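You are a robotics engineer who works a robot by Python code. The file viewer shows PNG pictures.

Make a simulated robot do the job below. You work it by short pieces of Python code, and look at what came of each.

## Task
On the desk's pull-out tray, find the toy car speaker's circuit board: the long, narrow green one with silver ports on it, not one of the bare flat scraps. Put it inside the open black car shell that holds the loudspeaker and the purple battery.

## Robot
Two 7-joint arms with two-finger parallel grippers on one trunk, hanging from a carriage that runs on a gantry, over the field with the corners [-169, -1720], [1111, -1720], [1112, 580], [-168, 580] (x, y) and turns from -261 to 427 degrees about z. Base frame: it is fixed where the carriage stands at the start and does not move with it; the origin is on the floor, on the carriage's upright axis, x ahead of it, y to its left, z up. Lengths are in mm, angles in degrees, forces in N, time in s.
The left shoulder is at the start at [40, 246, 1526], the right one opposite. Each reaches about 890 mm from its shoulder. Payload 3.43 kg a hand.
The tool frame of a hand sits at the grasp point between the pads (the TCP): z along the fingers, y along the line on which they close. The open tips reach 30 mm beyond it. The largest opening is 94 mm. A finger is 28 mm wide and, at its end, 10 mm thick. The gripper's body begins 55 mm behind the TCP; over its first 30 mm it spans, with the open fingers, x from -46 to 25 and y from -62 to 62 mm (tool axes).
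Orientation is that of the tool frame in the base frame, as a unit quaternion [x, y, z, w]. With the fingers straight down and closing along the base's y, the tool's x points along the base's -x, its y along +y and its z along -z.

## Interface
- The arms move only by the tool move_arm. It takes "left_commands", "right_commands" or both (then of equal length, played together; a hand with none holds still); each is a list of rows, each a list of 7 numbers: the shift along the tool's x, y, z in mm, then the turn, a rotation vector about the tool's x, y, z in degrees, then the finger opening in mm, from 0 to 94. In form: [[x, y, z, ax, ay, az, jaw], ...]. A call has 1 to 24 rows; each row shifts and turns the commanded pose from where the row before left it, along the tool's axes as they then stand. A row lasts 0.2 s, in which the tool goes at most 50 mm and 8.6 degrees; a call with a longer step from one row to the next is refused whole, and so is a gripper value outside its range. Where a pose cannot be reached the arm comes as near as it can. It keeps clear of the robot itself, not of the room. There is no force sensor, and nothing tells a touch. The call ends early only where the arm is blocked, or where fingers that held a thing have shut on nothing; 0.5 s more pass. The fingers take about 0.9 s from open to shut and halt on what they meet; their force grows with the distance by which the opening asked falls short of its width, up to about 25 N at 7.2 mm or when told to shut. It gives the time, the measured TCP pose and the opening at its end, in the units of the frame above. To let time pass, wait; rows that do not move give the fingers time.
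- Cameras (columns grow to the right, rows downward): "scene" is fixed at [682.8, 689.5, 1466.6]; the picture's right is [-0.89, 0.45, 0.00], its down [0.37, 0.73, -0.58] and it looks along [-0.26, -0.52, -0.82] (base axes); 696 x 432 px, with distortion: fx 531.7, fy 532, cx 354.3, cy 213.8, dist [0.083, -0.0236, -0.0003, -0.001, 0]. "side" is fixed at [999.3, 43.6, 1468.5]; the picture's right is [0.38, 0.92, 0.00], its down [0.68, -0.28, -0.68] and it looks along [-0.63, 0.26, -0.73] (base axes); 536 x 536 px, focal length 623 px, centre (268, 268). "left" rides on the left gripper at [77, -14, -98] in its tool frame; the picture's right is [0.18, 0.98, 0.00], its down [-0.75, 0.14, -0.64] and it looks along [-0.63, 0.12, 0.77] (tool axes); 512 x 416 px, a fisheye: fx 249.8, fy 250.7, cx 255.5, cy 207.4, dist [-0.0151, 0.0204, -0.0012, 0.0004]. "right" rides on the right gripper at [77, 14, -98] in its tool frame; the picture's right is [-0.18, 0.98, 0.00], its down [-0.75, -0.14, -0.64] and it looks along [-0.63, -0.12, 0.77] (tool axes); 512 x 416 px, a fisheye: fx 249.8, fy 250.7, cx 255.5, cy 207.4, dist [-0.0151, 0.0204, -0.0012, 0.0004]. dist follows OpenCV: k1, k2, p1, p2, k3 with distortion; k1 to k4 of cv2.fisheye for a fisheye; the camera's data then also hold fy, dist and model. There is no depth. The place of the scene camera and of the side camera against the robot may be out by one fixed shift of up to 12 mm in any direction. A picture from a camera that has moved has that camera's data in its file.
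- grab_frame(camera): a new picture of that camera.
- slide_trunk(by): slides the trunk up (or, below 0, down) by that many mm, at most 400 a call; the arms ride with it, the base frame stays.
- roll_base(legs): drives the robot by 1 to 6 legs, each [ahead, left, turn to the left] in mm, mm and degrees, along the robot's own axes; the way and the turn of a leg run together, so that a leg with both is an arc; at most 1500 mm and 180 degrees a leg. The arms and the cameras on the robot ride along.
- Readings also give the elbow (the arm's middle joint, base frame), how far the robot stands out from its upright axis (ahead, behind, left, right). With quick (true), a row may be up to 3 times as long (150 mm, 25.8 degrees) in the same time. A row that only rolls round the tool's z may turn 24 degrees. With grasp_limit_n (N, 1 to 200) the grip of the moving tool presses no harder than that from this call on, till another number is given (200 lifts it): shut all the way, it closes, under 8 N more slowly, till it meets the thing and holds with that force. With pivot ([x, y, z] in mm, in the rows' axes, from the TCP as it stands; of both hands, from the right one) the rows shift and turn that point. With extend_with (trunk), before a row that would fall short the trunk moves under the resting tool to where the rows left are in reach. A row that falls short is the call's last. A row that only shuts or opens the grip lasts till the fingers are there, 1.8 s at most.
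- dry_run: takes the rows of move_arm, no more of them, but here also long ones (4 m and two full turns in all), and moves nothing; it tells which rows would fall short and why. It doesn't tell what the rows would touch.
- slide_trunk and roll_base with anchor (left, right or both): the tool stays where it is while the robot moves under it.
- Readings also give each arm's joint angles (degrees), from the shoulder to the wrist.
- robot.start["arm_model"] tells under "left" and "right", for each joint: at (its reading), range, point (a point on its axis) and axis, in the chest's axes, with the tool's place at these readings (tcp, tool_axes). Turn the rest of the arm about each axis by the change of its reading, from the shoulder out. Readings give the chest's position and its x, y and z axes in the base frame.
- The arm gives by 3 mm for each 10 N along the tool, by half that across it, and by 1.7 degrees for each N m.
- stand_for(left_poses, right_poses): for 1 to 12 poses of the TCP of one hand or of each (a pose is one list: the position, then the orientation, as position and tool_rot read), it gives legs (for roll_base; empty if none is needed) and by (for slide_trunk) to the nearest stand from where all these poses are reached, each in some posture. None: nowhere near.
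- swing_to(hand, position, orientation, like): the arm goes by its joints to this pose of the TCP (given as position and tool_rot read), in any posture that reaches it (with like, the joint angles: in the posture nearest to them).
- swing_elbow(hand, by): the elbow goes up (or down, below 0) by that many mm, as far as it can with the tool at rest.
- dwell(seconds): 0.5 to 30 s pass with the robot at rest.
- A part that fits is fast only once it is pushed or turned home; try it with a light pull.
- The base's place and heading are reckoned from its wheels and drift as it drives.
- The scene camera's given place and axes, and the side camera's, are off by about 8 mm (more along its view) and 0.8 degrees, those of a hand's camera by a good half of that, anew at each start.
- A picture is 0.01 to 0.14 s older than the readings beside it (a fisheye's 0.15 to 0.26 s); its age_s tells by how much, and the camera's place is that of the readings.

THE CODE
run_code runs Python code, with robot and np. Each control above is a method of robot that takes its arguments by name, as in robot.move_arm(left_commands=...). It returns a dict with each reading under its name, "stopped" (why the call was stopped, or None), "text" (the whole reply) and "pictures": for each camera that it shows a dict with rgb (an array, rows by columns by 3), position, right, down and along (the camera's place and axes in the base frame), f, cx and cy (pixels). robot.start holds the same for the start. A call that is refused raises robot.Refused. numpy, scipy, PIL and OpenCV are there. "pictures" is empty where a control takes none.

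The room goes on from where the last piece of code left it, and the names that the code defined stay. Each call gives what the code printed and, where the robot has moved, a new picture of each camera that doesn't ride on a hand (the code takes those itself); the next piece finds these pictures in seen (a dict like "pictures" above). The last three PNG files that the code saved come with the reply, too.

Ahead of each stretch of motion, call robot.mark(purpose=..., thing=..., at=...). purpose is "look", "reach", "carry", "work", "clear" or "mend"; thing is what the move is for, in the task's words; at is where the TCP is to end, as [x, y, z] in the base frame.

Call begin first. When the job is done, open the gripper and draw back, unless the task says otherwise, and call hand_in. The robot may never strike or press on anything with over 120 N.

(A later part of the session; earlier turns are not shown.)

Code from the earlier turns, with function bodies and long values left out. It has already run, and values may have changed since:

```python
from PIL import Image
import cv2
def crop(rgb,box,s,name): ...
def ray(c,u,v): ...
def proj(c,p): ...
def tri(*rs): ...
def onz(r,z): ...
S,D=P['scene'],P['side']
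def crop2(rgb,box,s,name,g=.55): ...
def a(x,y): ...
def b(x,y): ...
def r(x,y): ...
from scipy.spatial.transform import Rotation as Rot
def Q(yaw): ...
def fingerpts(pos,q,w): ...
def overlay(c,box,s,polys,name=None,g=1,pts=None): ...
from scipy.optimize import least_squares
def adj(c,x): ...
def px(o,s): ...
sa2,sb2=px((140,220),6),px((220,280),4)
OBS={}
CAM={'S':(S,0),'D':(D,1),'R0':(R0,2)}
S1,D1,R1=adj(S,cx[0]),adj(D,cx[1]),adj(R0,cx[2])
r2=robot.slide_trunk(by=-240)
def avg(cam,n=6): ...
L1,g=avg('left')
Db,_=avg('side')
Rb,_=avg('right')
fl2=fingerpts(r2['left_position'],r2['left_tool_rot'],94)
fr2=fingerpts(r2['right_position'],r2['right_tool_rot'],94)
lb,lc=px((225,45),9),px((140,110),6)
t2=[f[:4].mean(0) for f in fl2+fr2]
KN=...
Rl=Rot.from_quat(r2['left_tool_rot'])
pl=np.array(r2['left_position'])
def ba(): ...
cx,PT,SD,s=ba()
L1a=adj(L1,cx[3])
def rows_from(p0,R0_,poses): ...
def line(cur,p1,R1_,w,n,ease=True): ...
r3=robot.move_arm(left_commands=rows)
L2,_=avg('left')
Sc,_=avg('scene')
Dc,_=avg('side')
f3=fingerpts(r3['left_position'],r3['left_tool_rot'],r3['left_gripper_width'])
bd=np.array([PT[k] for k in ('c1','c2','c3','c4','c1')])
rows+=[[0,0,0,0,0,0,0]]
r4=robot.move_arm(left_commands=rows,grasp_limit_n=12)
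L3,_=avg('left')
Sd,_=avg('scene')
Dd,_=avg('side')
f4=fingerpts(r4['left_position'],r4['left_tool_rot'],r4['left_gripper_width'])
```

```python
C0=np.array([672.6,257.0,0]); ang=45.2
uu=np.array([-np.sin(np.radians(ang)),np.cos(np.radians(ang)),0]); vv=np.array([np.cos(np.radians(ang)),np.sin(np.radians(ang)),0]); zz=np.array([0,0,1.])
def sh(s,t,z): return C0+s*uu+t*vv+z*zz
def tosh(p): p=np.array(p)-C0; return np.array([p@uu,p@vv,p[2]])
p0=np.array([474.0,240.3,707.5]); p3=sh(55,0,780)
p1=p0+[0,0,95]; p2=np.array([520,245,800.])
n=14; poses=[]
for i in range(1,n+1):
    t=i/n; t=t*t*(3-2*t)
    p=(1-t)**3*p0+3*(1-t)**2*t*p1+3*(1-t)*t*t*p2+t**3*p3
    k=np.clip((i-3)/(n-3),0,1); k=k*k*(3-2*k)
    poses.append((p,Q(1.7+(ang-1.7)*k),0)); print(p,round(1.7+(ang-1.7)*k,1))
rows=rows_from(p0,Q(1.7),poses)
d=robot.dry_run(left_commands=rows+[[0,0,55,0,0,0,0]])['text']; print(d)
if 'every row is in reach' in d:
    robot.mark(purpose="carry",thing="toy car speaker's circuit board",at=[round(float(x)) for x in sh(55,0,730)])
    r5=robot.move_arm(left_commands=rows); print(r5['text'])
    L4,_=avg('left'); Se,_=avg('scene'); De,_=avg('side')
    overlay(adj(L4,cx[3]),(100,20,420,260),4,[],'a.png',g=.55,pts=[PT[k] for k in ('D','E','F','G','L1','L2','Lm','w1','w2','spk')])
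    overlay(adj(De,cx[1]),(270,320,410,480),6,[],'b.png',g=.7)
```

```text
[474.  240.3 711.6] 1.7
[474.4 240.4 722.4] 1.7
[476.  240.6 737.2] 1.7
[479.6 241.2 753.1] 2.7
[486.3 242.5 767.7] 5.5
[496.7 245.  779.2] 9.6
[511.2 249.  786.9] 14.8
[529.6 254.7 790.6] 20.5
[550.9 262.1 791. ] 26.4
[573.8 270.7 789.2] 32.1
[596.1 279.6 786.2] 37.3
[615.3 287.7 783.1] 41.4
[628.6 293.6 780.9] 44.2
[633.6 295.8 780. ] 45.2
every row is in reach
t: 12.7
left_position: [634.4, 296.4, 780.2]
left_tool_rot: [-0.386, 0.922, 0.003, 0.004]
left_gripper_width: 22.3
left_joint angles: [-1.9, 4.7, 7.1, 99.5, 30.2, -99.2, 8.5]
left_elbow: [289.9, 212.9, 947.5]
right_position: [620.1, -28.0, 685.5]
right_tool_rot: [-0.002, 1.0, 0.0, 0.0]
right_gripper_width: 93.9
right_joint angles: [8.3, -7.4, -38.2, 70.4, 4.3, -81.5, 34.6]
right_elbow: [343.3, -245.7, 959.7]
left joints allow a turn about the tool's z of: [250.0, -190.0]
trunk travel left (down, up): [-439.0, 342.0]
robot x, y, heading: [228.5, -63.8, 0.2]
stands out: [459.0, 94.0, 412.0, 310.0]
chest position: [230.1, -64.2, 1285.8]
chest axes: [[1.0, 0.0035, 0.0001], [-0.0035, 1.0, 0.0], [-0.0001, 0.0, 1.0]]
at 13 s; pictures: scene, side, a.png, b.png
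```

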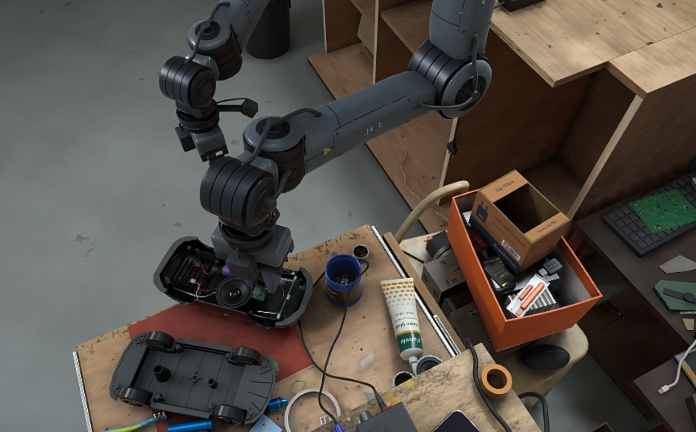

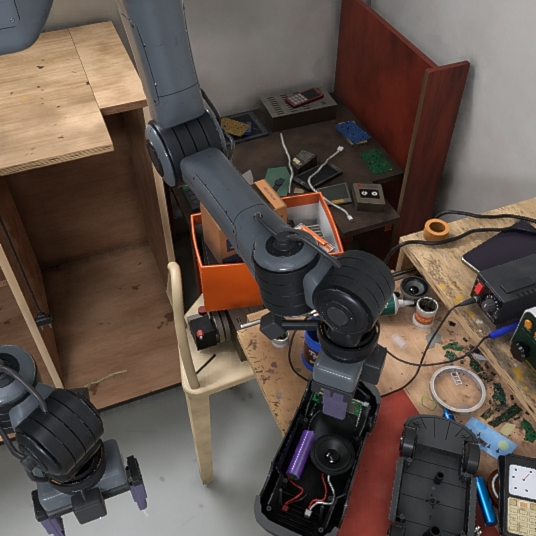

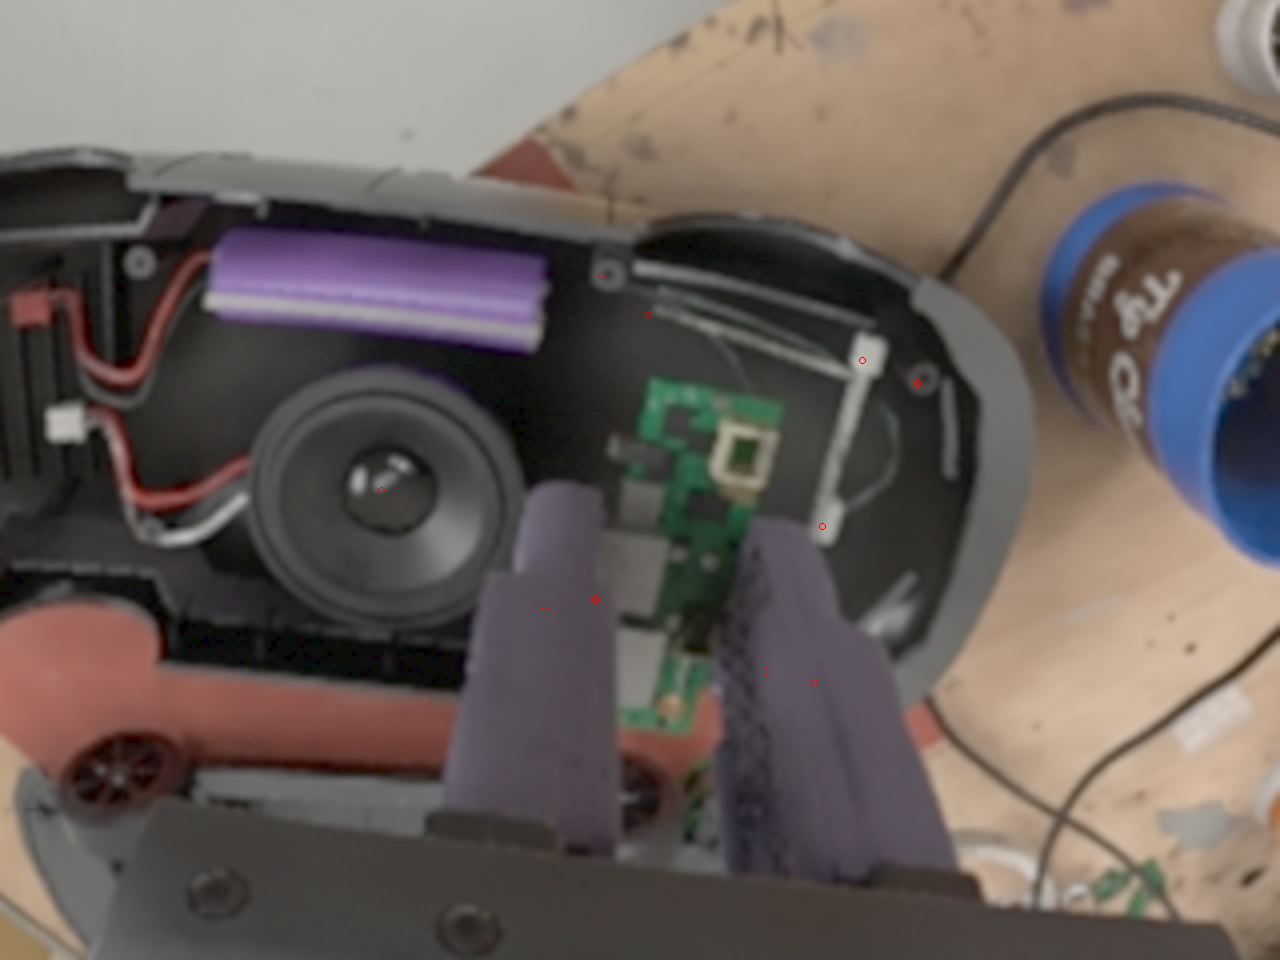

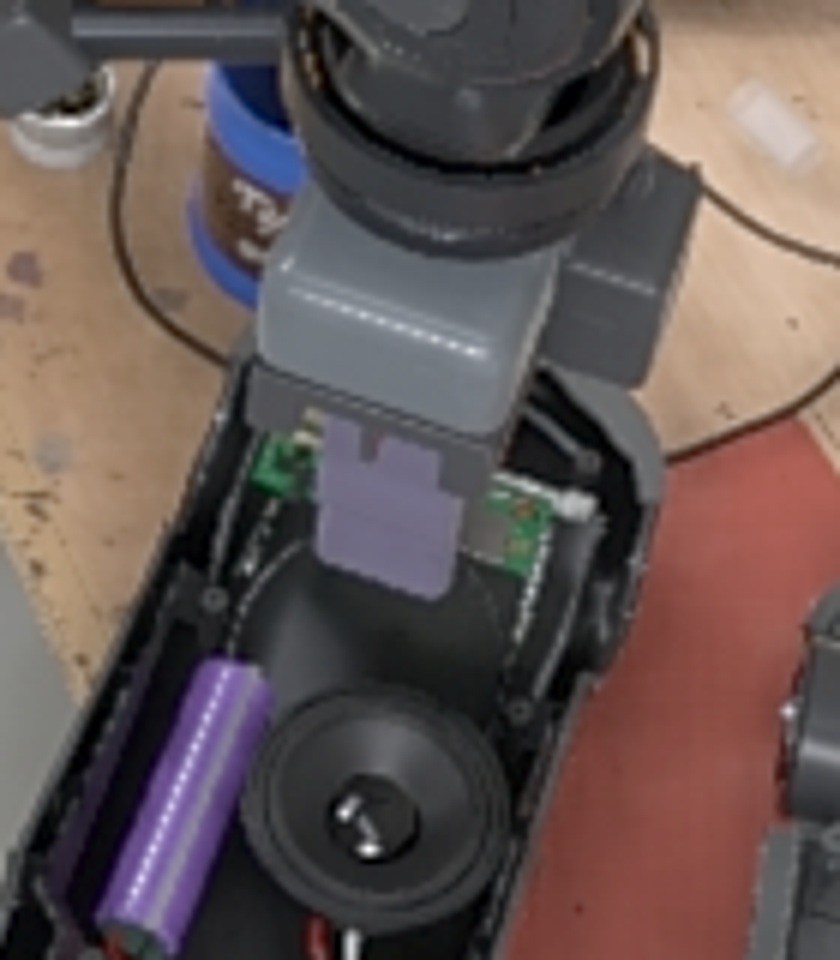

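```python
S2,D2=adj(S,cx[0]),adj(D,cx[1])
l4=px((100,20),4); sd=px((240,356),6)
kn={'D':(608,273),'F':(923,379),'L1':(869,355),'Lm':(829,523),'spk':(389,489),'C':(140,262),'wconn':(66,424),'rconn':(31,308),'w1':(655,310)}
s_=least_squares(lambda x:np.concatenate([(x-cx[3])/[1.5,1.5,1.5,.4,.4,.4]]+[(proj(adj(L4,x),PT[k])[0]-l4(*v))/.7 for k,v in kn.items()]),cx[3])
L4a=adj(L4,s_.x); print(s_.x-cx[3],s_.fun[6:])
def dense(c,f,pts,n=200):
    pts=np.array(pts,float); tt=np.linspace(0,len(pts)-1,n)
    return [ray(c,*f(*q)) for q in np.stack([np.interp(tt,range(len(pts)),pts[:,i]) for i in (0,1)],1)]
def match(r1,rr):
    e=np.array([np.dot(np.cross(r1[1],q[1]),r1[0]-q[0]) for q in rr])
    return [tosh(tri(r1,rr[i])[0]) for i in np.where(e[1:]*e[:-1]<0)[0]]
arc=dense(D2,sd,[(408,440),(415,410),(440,360),(480,325),(540,313),(600,325),(650,360),(680,410)])
for p in [(625,292),(670,305),(715,335),(740,365),(750,385)]: print('arc',match(ray(L4a,*l4(*p)),arc))
for p in [(835,385),(855,415),(865,445),(855,485),(830,520),(805,540)]: print('arcS',match(ray(S2,*sa2(*p)),arc))
for n,p,q in [('wall0',(637,268),(393,365)),('wall1',(874,322),(448,188)),('strip1',(848,375),(490,213))]:
    t,e=tri(ray(L4a,*l4(*p)),ray(D2,*sd(*q))); print(n,tosh(t),e)
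for n,p,q in [('wallR0',(678,567),(710,480)),('wallR1',(822,597),(783,300))]:
    t,e=tri(ray(S2,*sa2(*p)),ray(D2,*sd(*q))); print(n,tosh(t),e)
for k in ('D','E','w1','w2','L1','L2','Lm','spk'): print(k,tosh(PT[k]))
for z in (703,706,709): print('spk edge',[tosh(onz(ray(L4a,*l4(*p)),z)) for p in [(524,500),(248,490)]], tosh(onz(ray(D2,*sd(600,478)),z)),tosh(onz(ray(S2,*sa2(672,455)),z)))
print('board', [tosh(onz(ray(L4a,*l4(*p)),751.8)) for p in [(652,377),(785,400),(690,730),(620,728)]])
de=px((270,320),6)
print('board side',[tosh(onz(ray(D2,*de(*p)),751.8)) for p in [(250,483),(528,577),(556,505)]])
print('tcp',tosh(r5['left_position']))
def ortho(c,z,g=.5):
    s,t=np.meshgrid(np.linspace(-10,120,650),np.linspace(-55,55,550))
    p=C0+s[...,None]*uu+t[...,None]*vv+z*zz
    uv=proj(c,p.reshape(-1,3)).reshape(550,650,2).astype(np.float32)
    im=cv2.remap((255*(c['rgb']/255.)**g).astype(np.uint8),uv[...,0],uv[...,1],cv2.INTER_CUBIC)
    for a_ in range(0,120,10):
        for b_ in range(-50,51,10): cv2.circle(im,((a_+10)*5,(b_+55)*5),1,(255,255,0),-1)
        cv2.putText(im,str(a_),((a_+10)*5-8,12),0,.4,(255,255,0))
    return im
Image.fromarray(np.vstack([np.hstack([ortho(S2,703),ortho(D2,703)]),np.hstack([ortho(L4a,703),ortho(adj(Dd,cx[1]),703)])])).save('a.png')
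```

```text
[-0.3  0.9 -0.7 -0.  -0.4  0.2] [ 0.2  0.2  0.3 -0.1 -0.3  0.5  0.2 -0.5  0.1 -0.4 -0.4  0.4 -0.6 -0.
  0.  -0.7  0.1  0.6]
arc [array([ 44.2, -30.6, 692.9])]
arc [array([ 53.1, -29.8, 694. ])]
arc [array([ 62.7, -25.8, 695.1])]
arc [array([ 68.8, -20.8, 695.4])]
arc [array([ 71.9, -16.8, 694.9])]
arcS [array([ 56.4, -32. , 681.5]), array([ 62.8, -22.9, 702. ])]
arcS [array([ 58. , -35.7, 657.8]), array([ 69.5, -19. , 695.9])]
arcS [array([ 75.1, -12.1, 694.8])]
arcS [array([ 77.1,  -0.4, 695. ])]
arcS [array([ 74.7,  10.7, 694.8])]
arcS [array([ 70.7,  17.9, 694.9])]
wall0 [ 45.1 -37.9 702.3] [0.1, 0.1]
wall1 [ 86.6 -40.2 714.9] [0.3, 0.3]
strip1 [ 85.  -29.1 713.6] [0.4, 0.4]
wallR0 [ 45.1  37.7 702.9] [0.4, 0.4]
wallR1 [ 87.2  39.9 716.6] [0.3, 0.3]
D [ 40.2 -36.3 704.1]
E [ 40.6  35.9 704.5]
w1 [ 49.9 -30.6 704. ]
w2 [ 50.8  31.8 704.5]
L1 [ 86.9 -34.1 717.2]
L2 [ 87.3  34.3 717.7]
Lm [ 89.3  -0.3 716.8]
spk [  3.7  14.2 703.3]
spk edge [array([ 31.3,  13. , 703. ]), array([-27. ,  18.5, 703. ])] [ 36.1  14.5 703. ] [ 30.4   9.6 703. ]
spk edge [array([ 31.4,  11.5, 706. ]), array([-26. ,  16.8, 706. ])] [ 34.5  14.8 706. ] [ 31.4  10.8 706. ]
spk edge [array([ 31.5,  10. , 709. ]), array([-24.9,  15.2, 709. ])] [ 32.9  15.1 709. ] [ 32.5  12.  709. ]
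board [array([ 47.6, -33.9, 751.8]), array([ 66.6, -34.2, 751.8]), array([ 66.1,  26.9, 751.8]), array([ 54.1,  28.6, 751.8])]
board side [array([ 43.4, -31.1, 751.8]), array([ 44.9,  31.6, 751.8]), array([ 64. ,  32. , 751.8])]
tcp [ 54.9   1.  780.2]
at 13 s; pictures: a.png
```

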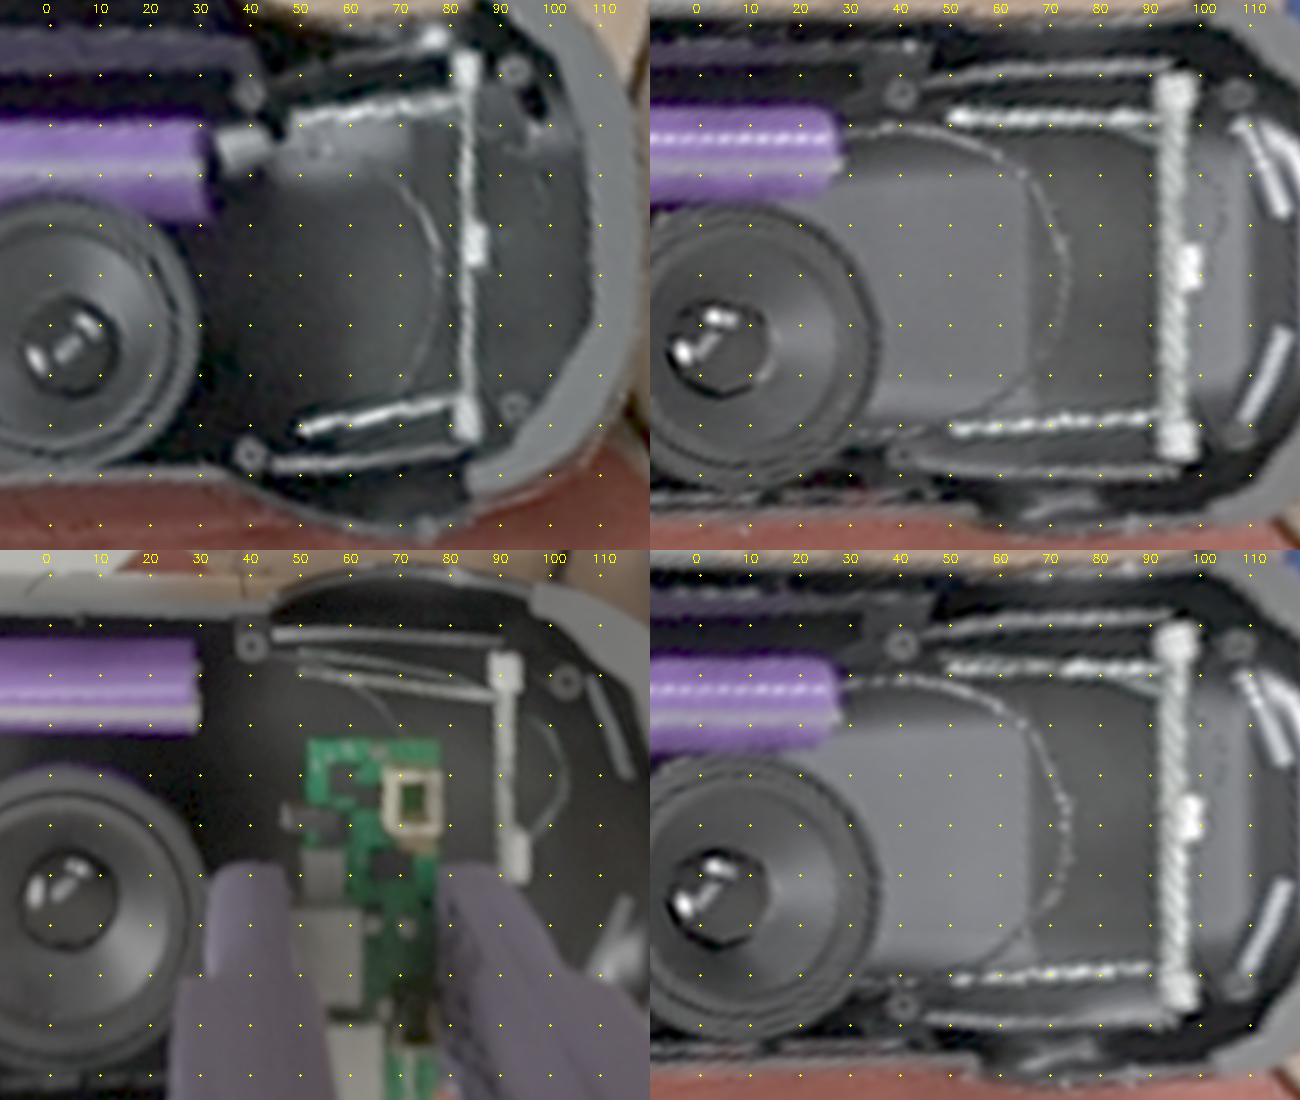

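```python
Sea,Dea=adj(Se,cx[0]),adj(De,cx[1])
def rect(s0,s1,t0,t1,z): return np.array([sh(s0,t0,z),sh(s1,t0,z),sh(s1,t1,z),sh(s0,t1,z),sh(s0,t0,z)])
for n,p,q in [('c3',(652,377),(250,483)),('c1',(690,730),(556,505)),('cap',(670,707),(527,510))]:
    t,e=tri(ray(L4a,*l4(*p)),ray(Dea,*de(*q))); print(n,tosh(t),e)
bz=749
polys=[rect(47,66,-31.5,31,bz),rect(33.7,43.7,-14,14,bz-1.5),rect(66,76,-14,14,bz-1.5)]
overlay(Sea,(235,262,295,322),14,polys,'a.png',g=.6)
overlay(Dea,(305,375,375,435),14,polys,'b.png',g=.6)
# finger step geometry from the earlier side/scene views
Rl=Rot.from_quat(r2['left_tool_rot']); pl=np.array(r2['left_position'])
pp=[pl+Rl.apply([[-14,sg*47,30-h],[-14,sg*57,30-h],[-14,sg*62,30-h],[14,sg*62,30-h]]) for sg in (-1,1) for h in (0,20,30)]
overlay(adj(Db,cx[1]),(200,260,310,335),12,pp,'c.png')
```

```text
c3 [ 47.8 -31.9 744.9] [0.5, 0.5]
c1 [ 67.5  31.5 746. ] [0.1, 0.1]
cap [ 62.7  26.1 747.5] [0.3, 0.3]
at 13 s; pictures: a.png, b.png, c.png
```

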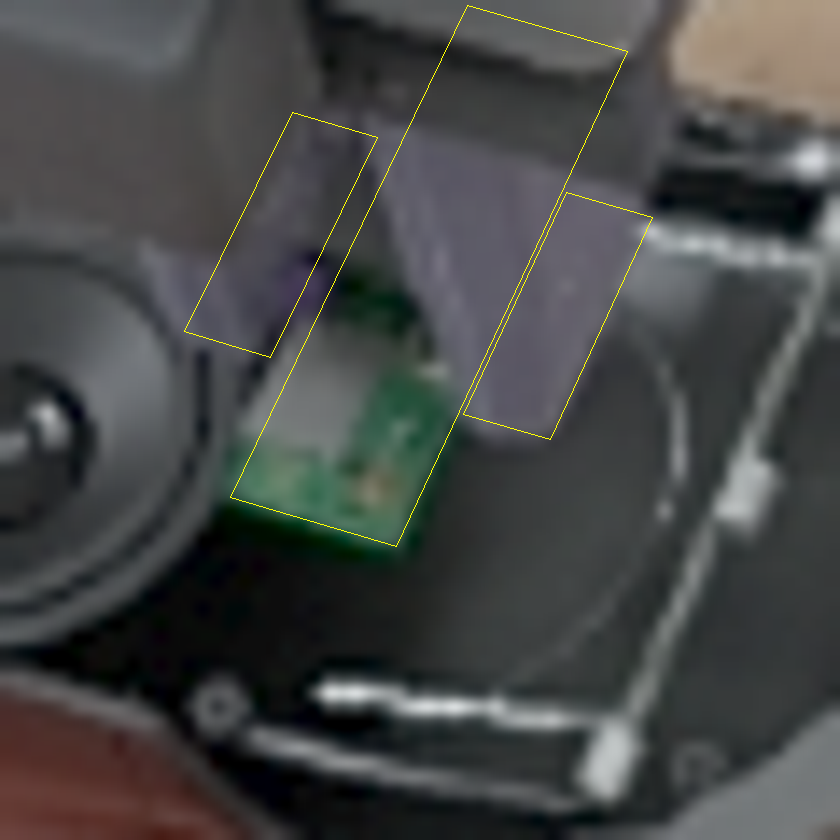

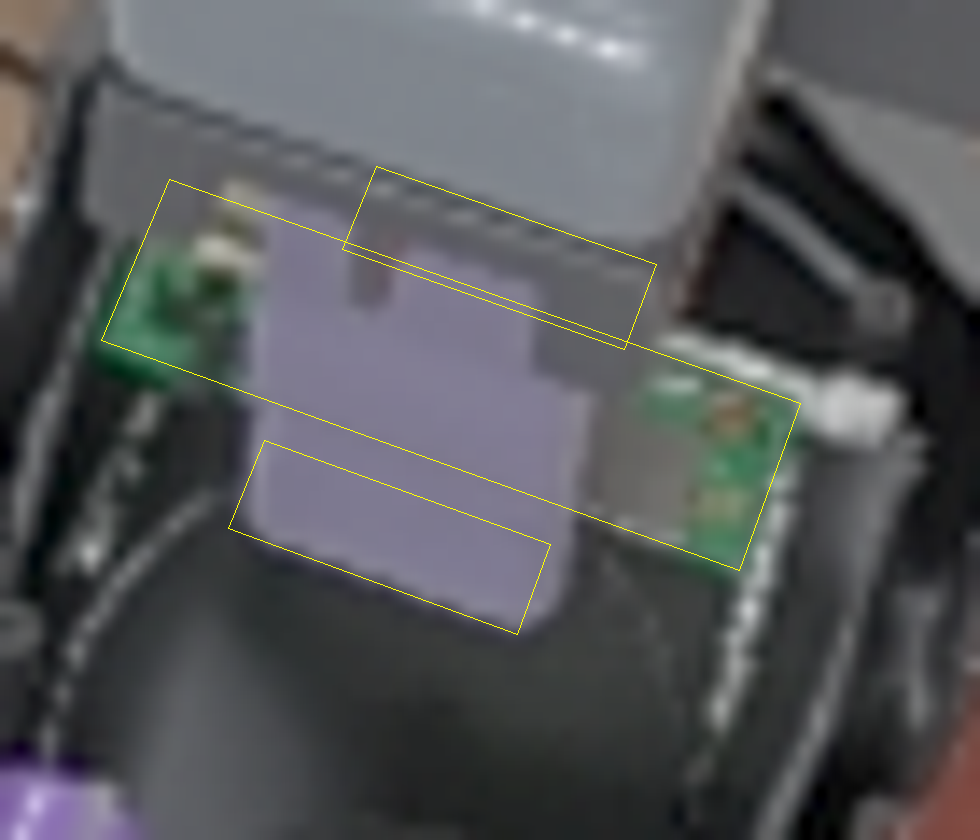

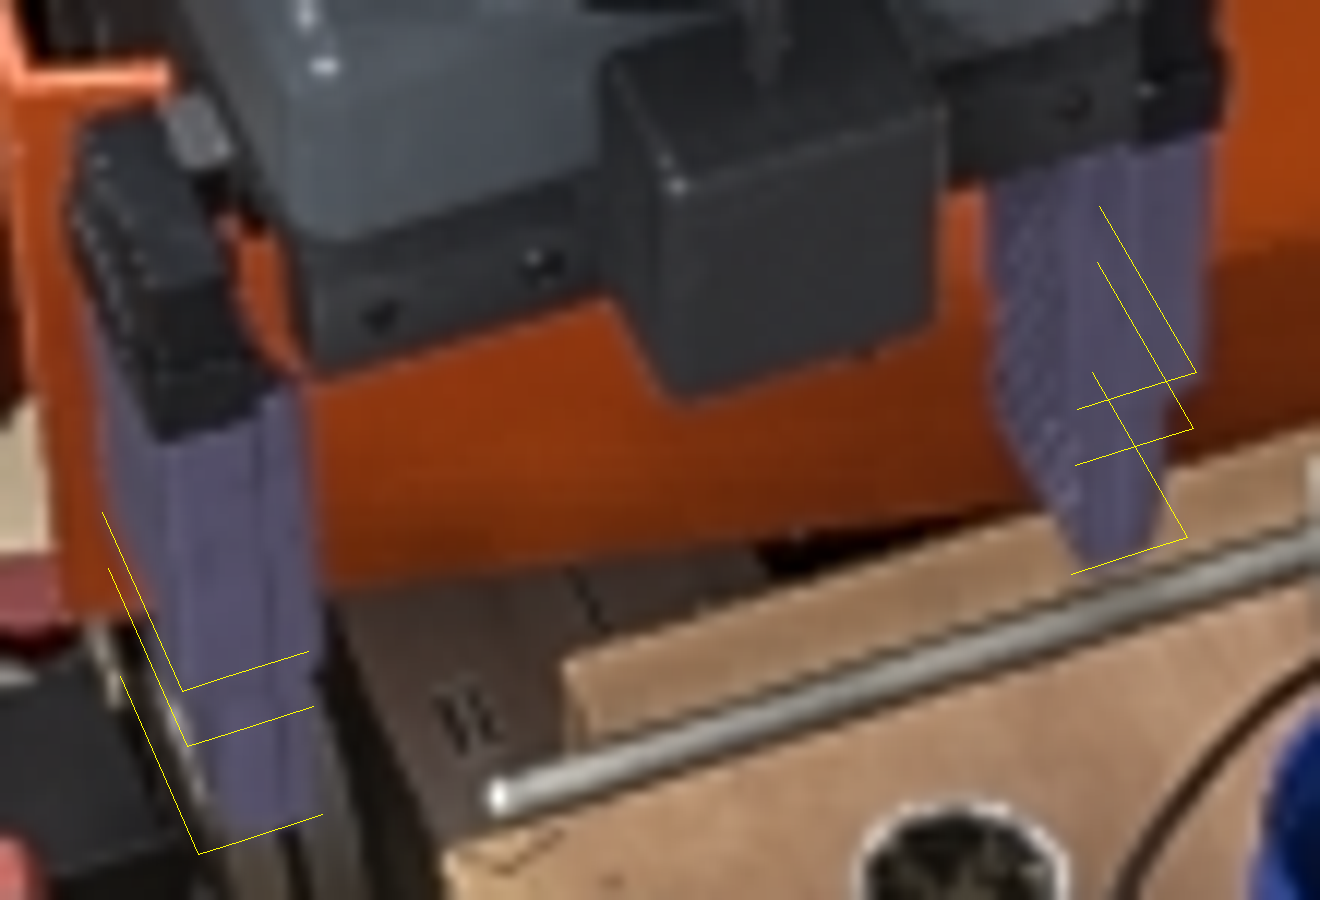

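```python
def shell_shift(ref,now,keys=('A','B','wconn','rconn','C')):
    a=cv2.cvtColor(ref['rgb'],cv2.COLOR_RGB2GRAY); b=cv2.cvtColor(now['rgb'],cv2.COLOR_RGB2GRAY)
    p=proj(ref,[PT[k] for k in keys]).astype(np.float32).reshape(-1,1,2)
    q,st_,_=cv2.calcOpticalFlowPyrLK(a,b,p,None,winSize=(13,13),maxLevel=1)
    return (q-p).reshape(-1,2).round(1).tolist()
p5=np.array(r5['left_position'])
rows=line(r5,p5+3.5*uu-39*zz,Q(ang),0,6)
r6=robot.move_arm(left_commands=rows); print(r6['text'])
L5,_=avg('left'); Sf,_=avg('scene'); Df,_=avg('side')
print(np.array(shell_shift(Sea,Sf))); print(np.array(shell_shift(Dea,Df)))
overlay(adj(L5,s_.x),(100,20,420,260),4,[],'a.png',g=.55,pts=[PT[k] for k in ('D','E','F','G','L1','L2','Lm','w1','w2','spk')])
overlay(adj(Df,cx[1]),(280,370,400,490),8,[rect(50.5,69.5,-31.5,31,709)],'b.png',g=.6)
overlay(adj(Sf,cx[0]),(215,255,315,335),10,[rect(50.5,69.5,-31.5,31,709)],'c.png',g=.6)
```

```text
t: 14.4
left_position: [629.4, 297.9, 741.5]
left_tool_rot: [-0.383, 0.924, -0.001, -0.003]
left_gripper_width: 22.3
left_joint angles: [-1.2, 1.2, 10.7, 93.6, 28.8, -93.4, 5.3]
left_elbow: [293.8, 196.1, 946.4]
right_position: [618.9, -28.4, 685.5]
right_tool_rot: [-0.002, 1.0, 0.0, 0.0]
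right_gripper_width: 93.9
right_joint angles: [8.3, -7.5, -38.2, 70.4, 4.3, -81.5, 34.6]
right_elbow: [343.3, -245.7, 959.7]
left joints allow a turn about the tool's z of: [260.0, -210.0]
trunk travel left (down, up): [-439.0, 342.0]
robot x, y, heading: [228.4, -63.9, 0.2]
stands out: [457.0, 94.0, 416.0, 311.0]
chest position: [229.8, -64.4, 1285.8]
chest axes: [[1.0, 0.0035, -0.0002], [-0.0035, 1.0, -0.0001], [0.0002, 0.0001, 1.0]]
[[ 0.2 -1.3]
 [ 0.1 -1. ]
 [-0.2 -1. ]
 [-0.3 -0.8]
 [-0.2 -0.3]]
[[ 0.3 -2.4]
 [ 0.2 -2.3]
 [-0.  -1.5]
 [ 0.2 -1.8]
 [-0.2 -1.3]]
at 14 s; pictures: scene, side, a.png, b.png, c.png
```

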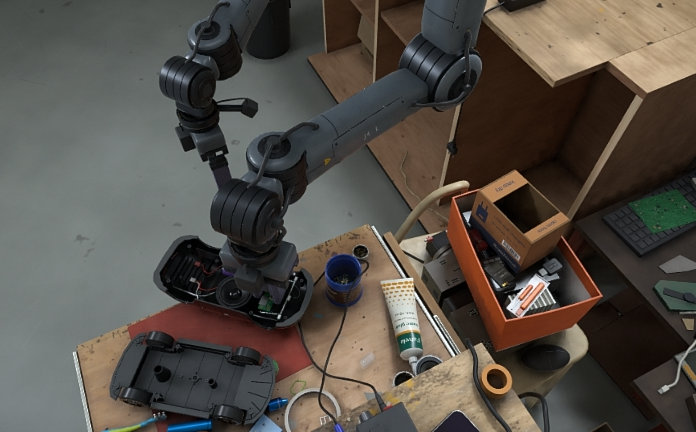

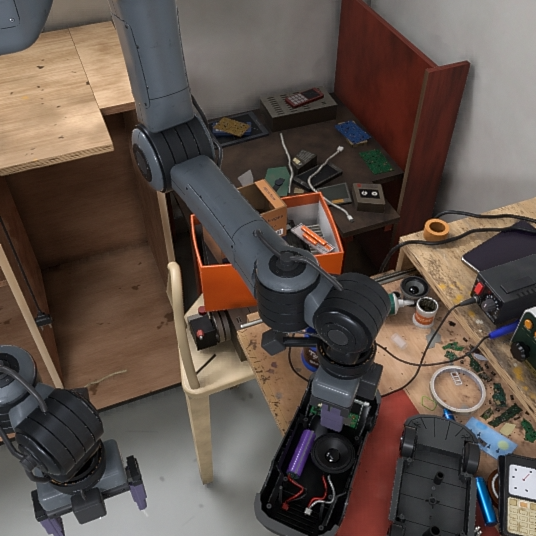

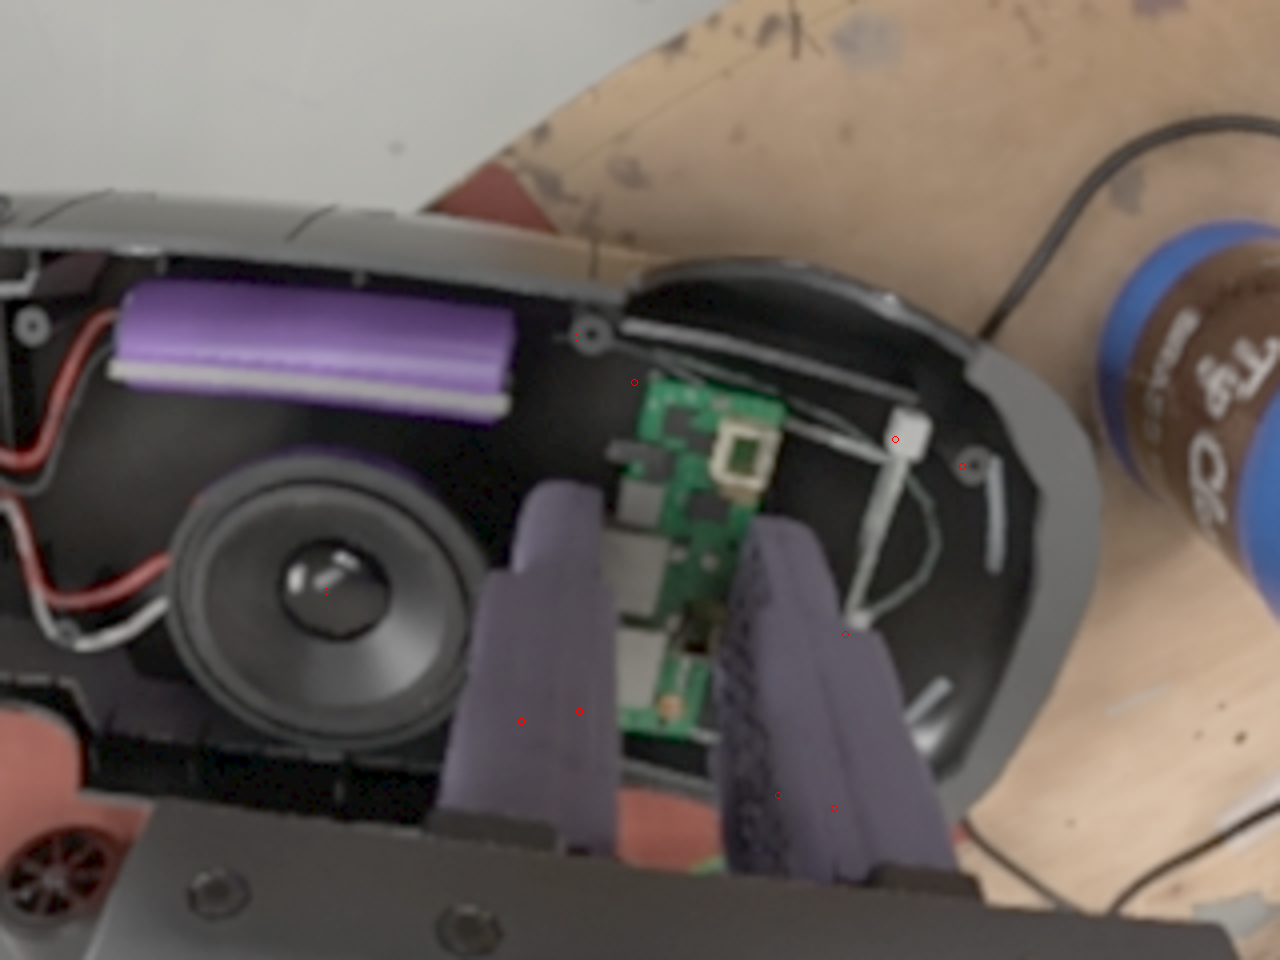

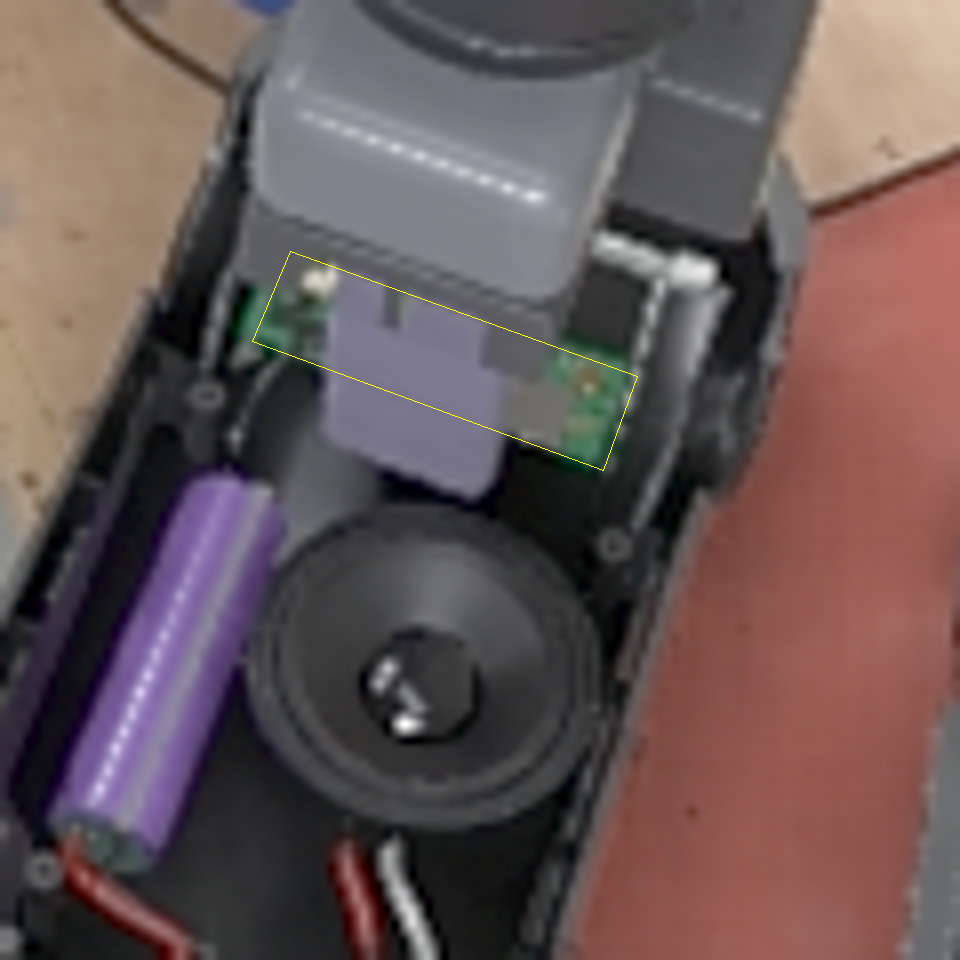

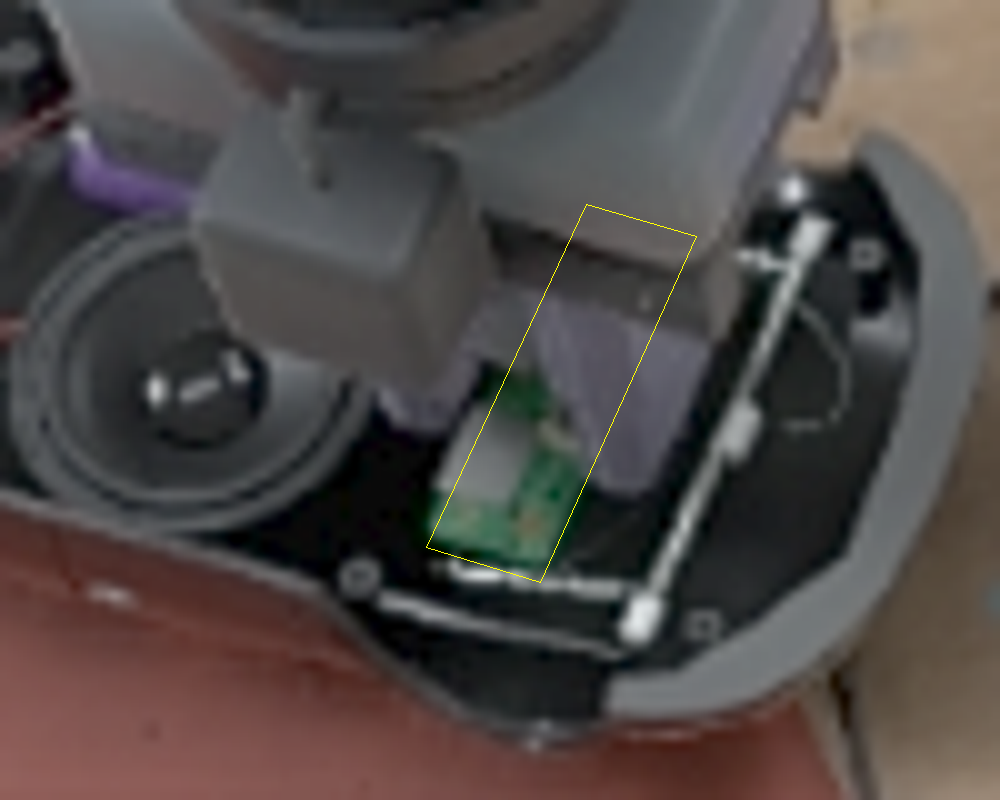

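```python
for n,p,q in [('sill',(505,155),(192,635)),('rear',(345,103),(108,840)),('front',(962,286),(412,143))]:
    t,e=tri(ray(S2,*sa2(*p)),ray(D2,*sd(*q))); print(n,tosh(t),e)
robot.mark(purpose="clear",thing="toy car speaker's circuit board",at=[600,270,870])
r7=robot.move_arm(left_commands=[[0,0,-0.8,0,0,0,28],[0,0,0,0,0,0,28]]); print(r7['text'])
L6,_=avg('left'); Sg,_=avg('scene'); Dg,_=avg('side')
print(np.array(shell_shift(Sea,Sg))); print(np.array(shell_shift(Dea,Dg)))
overlay(adj(L6,s_.x),(100,20,420,260),4,[],'a.png',g=.55)
overlay(adj(Dg,cx[1]),(280,370,400,490),8,[],'b.png',g=.6)
overlay(adj(Sg,cx[0]),(215,255,315,335),10,[],'c.png',g=.6)
```

```text
sill [-42.7 -51.2 723.3] [0.3, 0.3]
rear [-90.3 -50.6 725.7] [0.9, 0.9]
front [ 89.8 -51.  722.6] [0.0, 0.0]
t: 15.6
left_position: [630.1, 298.8, 743.4]
left_tool_rot: [-0.383, 0.924, -0.001, -0.003]
left_gripper_width: 27.9
left_joint angles: [-1.2, 1.2, 10.9, 93.5, 28.8, -93.3, 5.2]
left_elbow: [294.2, 195.5, 946.3]
right_position: [619.3, -28.0, 685.7]
right_tool_rot: [-0.002, 1.0, 0.0, 0.0]
right_gripper_width: 93.9
right_joint angles: [8.3, -7.5, -38.2, 70.4, 4.3, -81.5, 34.6]
right_elbow: [343.3, -245.7, 959.7]
left joints allow a turn about the tool's z of: [260.0, -210.0]
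trunk travel left (down, up): [-439.0, 342.0]
robot x, y, heading: [228.5, -63.8, 0.2]
stands out: [458.0, 94.0, 417.0, 310.0]
chest position: [230.1, -64.2, 1285.8]
chest axes: [[1.0, 0.0035, 0.0], [-0.0035, 1.0, 0.0], [0.0, 0.0, 1.0]]
[[ 0.5 -0.5]
 [ 0.3 -0.5]
 [ 0.2 -0.4]
 [ 0.4 -0.3]
 [ 0.1  0.3]]
[[-0.5 -0.8]
 [-0.9 -0.1]
 [-0.5 -0.2]
 [-0.4 -0.5]
 [-0.1 -0.5]]
at 16 s; pictures: scene, side, a.png, b.png, c.png
```

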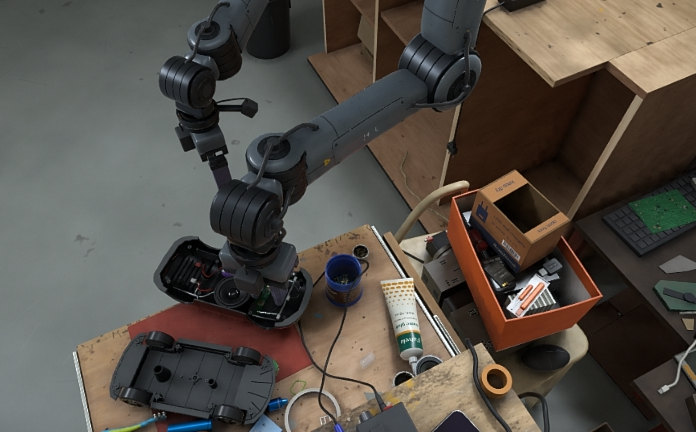

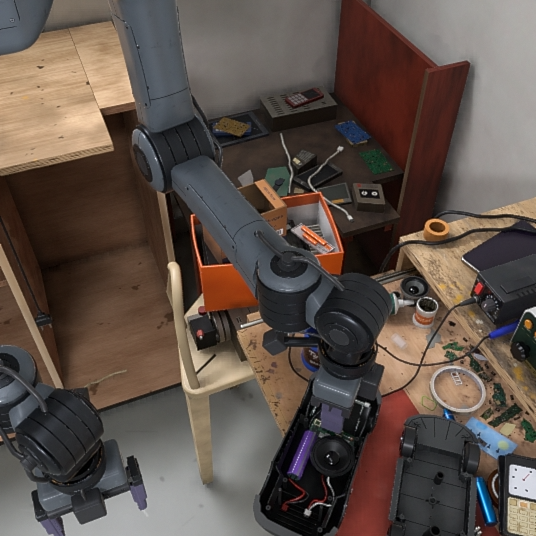

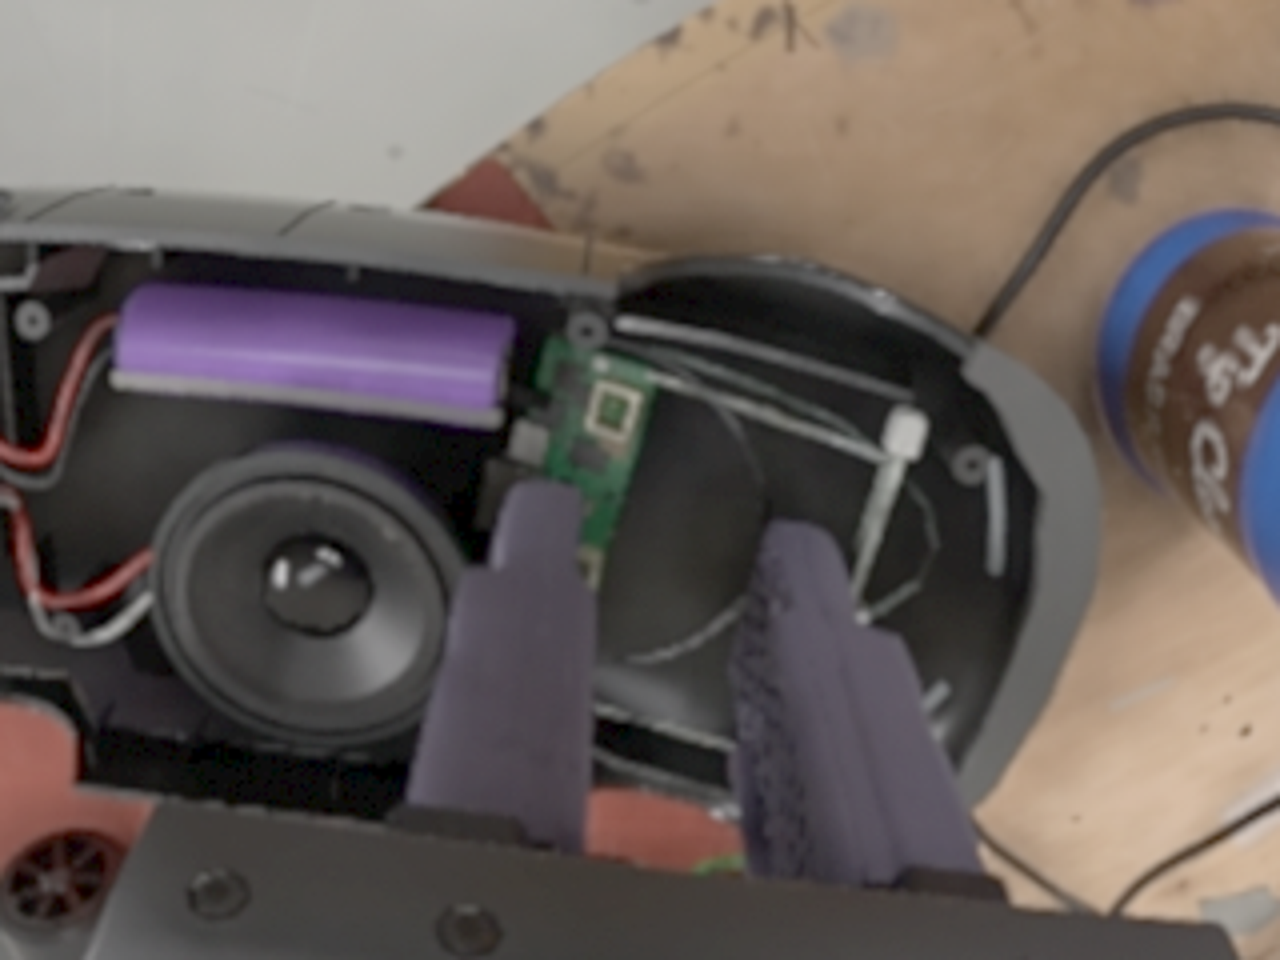

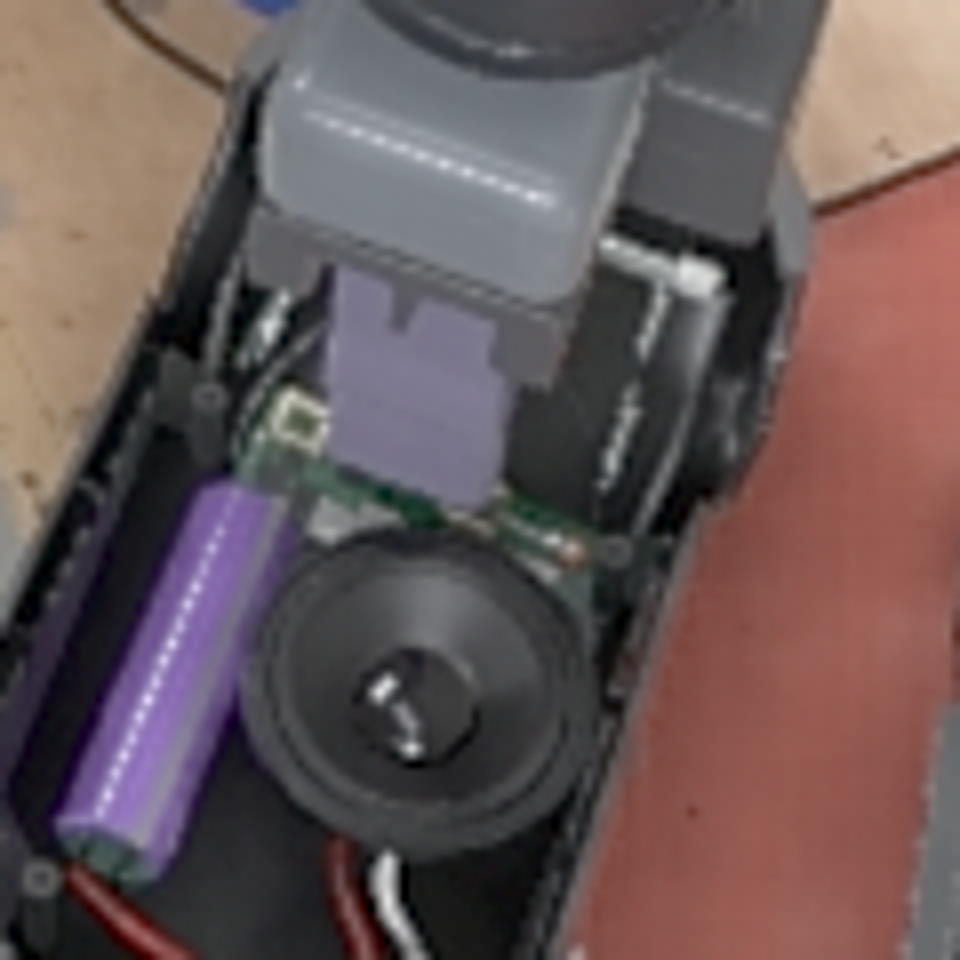

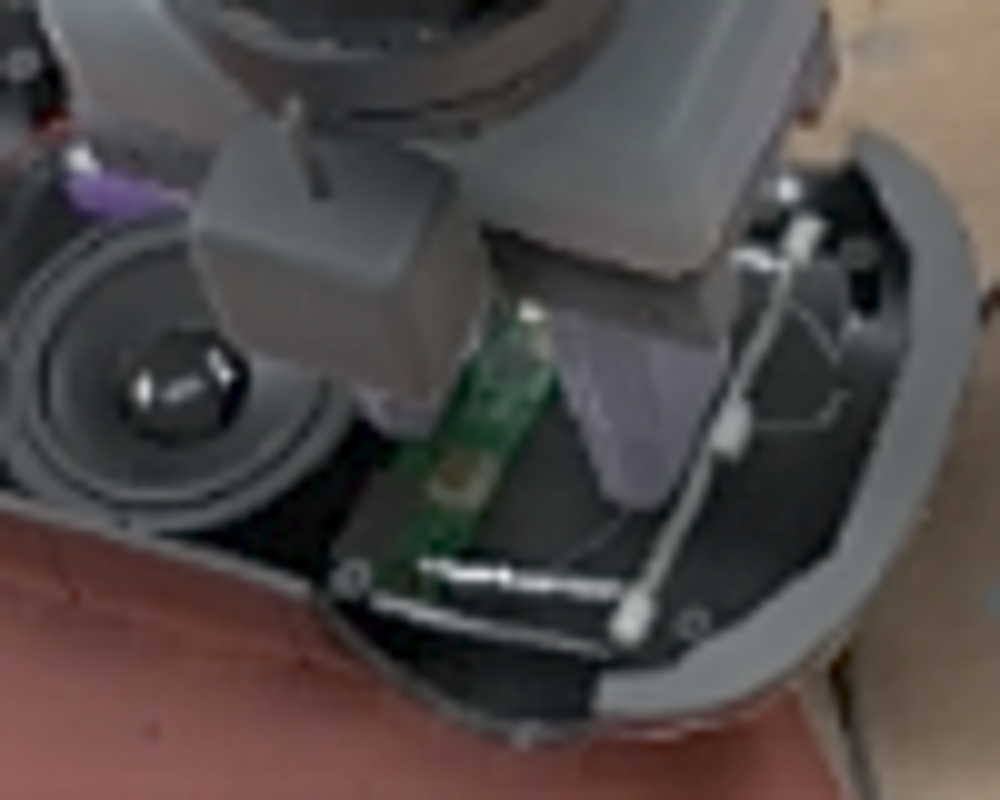

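```python
p7=np.array(r7['left_position']); R7=Rot.from_quat(r7['left_tool_rot'])
robot.mark(purpose="clear",thing="toy car speaker's circuit board",at=[round(float(x)) for x in p7+[-45,-10,150]])
way=[((0,0,6),28),((0,0,22),28),((0,0,48),28),((-4,-1,80),50),((-14,-3,110),75),((-28,-6,132),94),((-40,-9,145),94),((-45,-10,150),94)]
r8=robot.move_arm(left_commands=rows_from(p7,R7,[(p7+d,R7,w) for d,w in way])); print(r8['text'])
L7,_=avg('left'); Sh,_=avg('scene'); Dh,_=avg('side')
print(np.array(shell_shift(S2,Sh))); print(np.array(shell_shift(D2,Dh,('A','B','C','D','E','spk','tin'))))
overlay(L7,(120,60,380,260),5,[],'a.png',g=.55)
overlay(Dh,(240,356,400,536),6,[],'b.png',g=.6)
overlay(Sh,(140,220,330,340),6,[],'c.png',g=.6)
```

```text
t: 17.9
left_position: [595.0, 293.2, 881.3]
left_tool_rot: [-0.382, 0.924, 0.0, -0.002]
left_gripper_width: 93.7
left_joint angles: [-4.4, -1.3, 18.2, 119.6, 0.6, -115.3, 25.9]
left_elbow: [274.0, 184.4, 944.2]
left hand out of reach, approached as far as the arm can: row 7 (row 7: joint 6 at its end (1 is at the shoulder); short by 8.0 mm and 0.0 degrees)
right_position: [619.3, -28.9, 686.0]
right_tool_rot: [-0.002, 1.0, 0.0, 0.0]
right_gripper_width: 93.9
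right_joint angles: [8.3, -7.5, -38.2, 70.3, 4.3, -81.4, 34.6]
right_elbow: [343.3, -245.7, 959.7]
left joints allow a turn about the tool's z of: [0.0, -150.0]
trunk travel left (down, up): [-439.0, 342.0]
robot x, y, heading: [228.5, -63.9, 0.2]
stands out: [444.0, 94.0, 410.0, 310.0]
chest position: [230.1, -64.0, 1286.3]
chest axes: [[1.0, 0.0035, 0.0001], [-0.0035, 1.0, 0.0003], [0.0, -0.0003, 1.0]]
[[ 0.6 -0.4]
 [ 0.5 -0.2]
 [ 0.3 -0.3]
 [ 0.5 -0.3]
 [ 0.5 -0. ]]
[[-0.4 -0.8]
 [-0.8 -0.1]
 [-0.2 -0.7]
 [ 1.8 -2. ]
 [ 0.7  0.9]
 [ 0.   1.5]
 [ 0.  -0. ]]
at 18 s; pictures: scene, side, a.png, b.png, c.png
```

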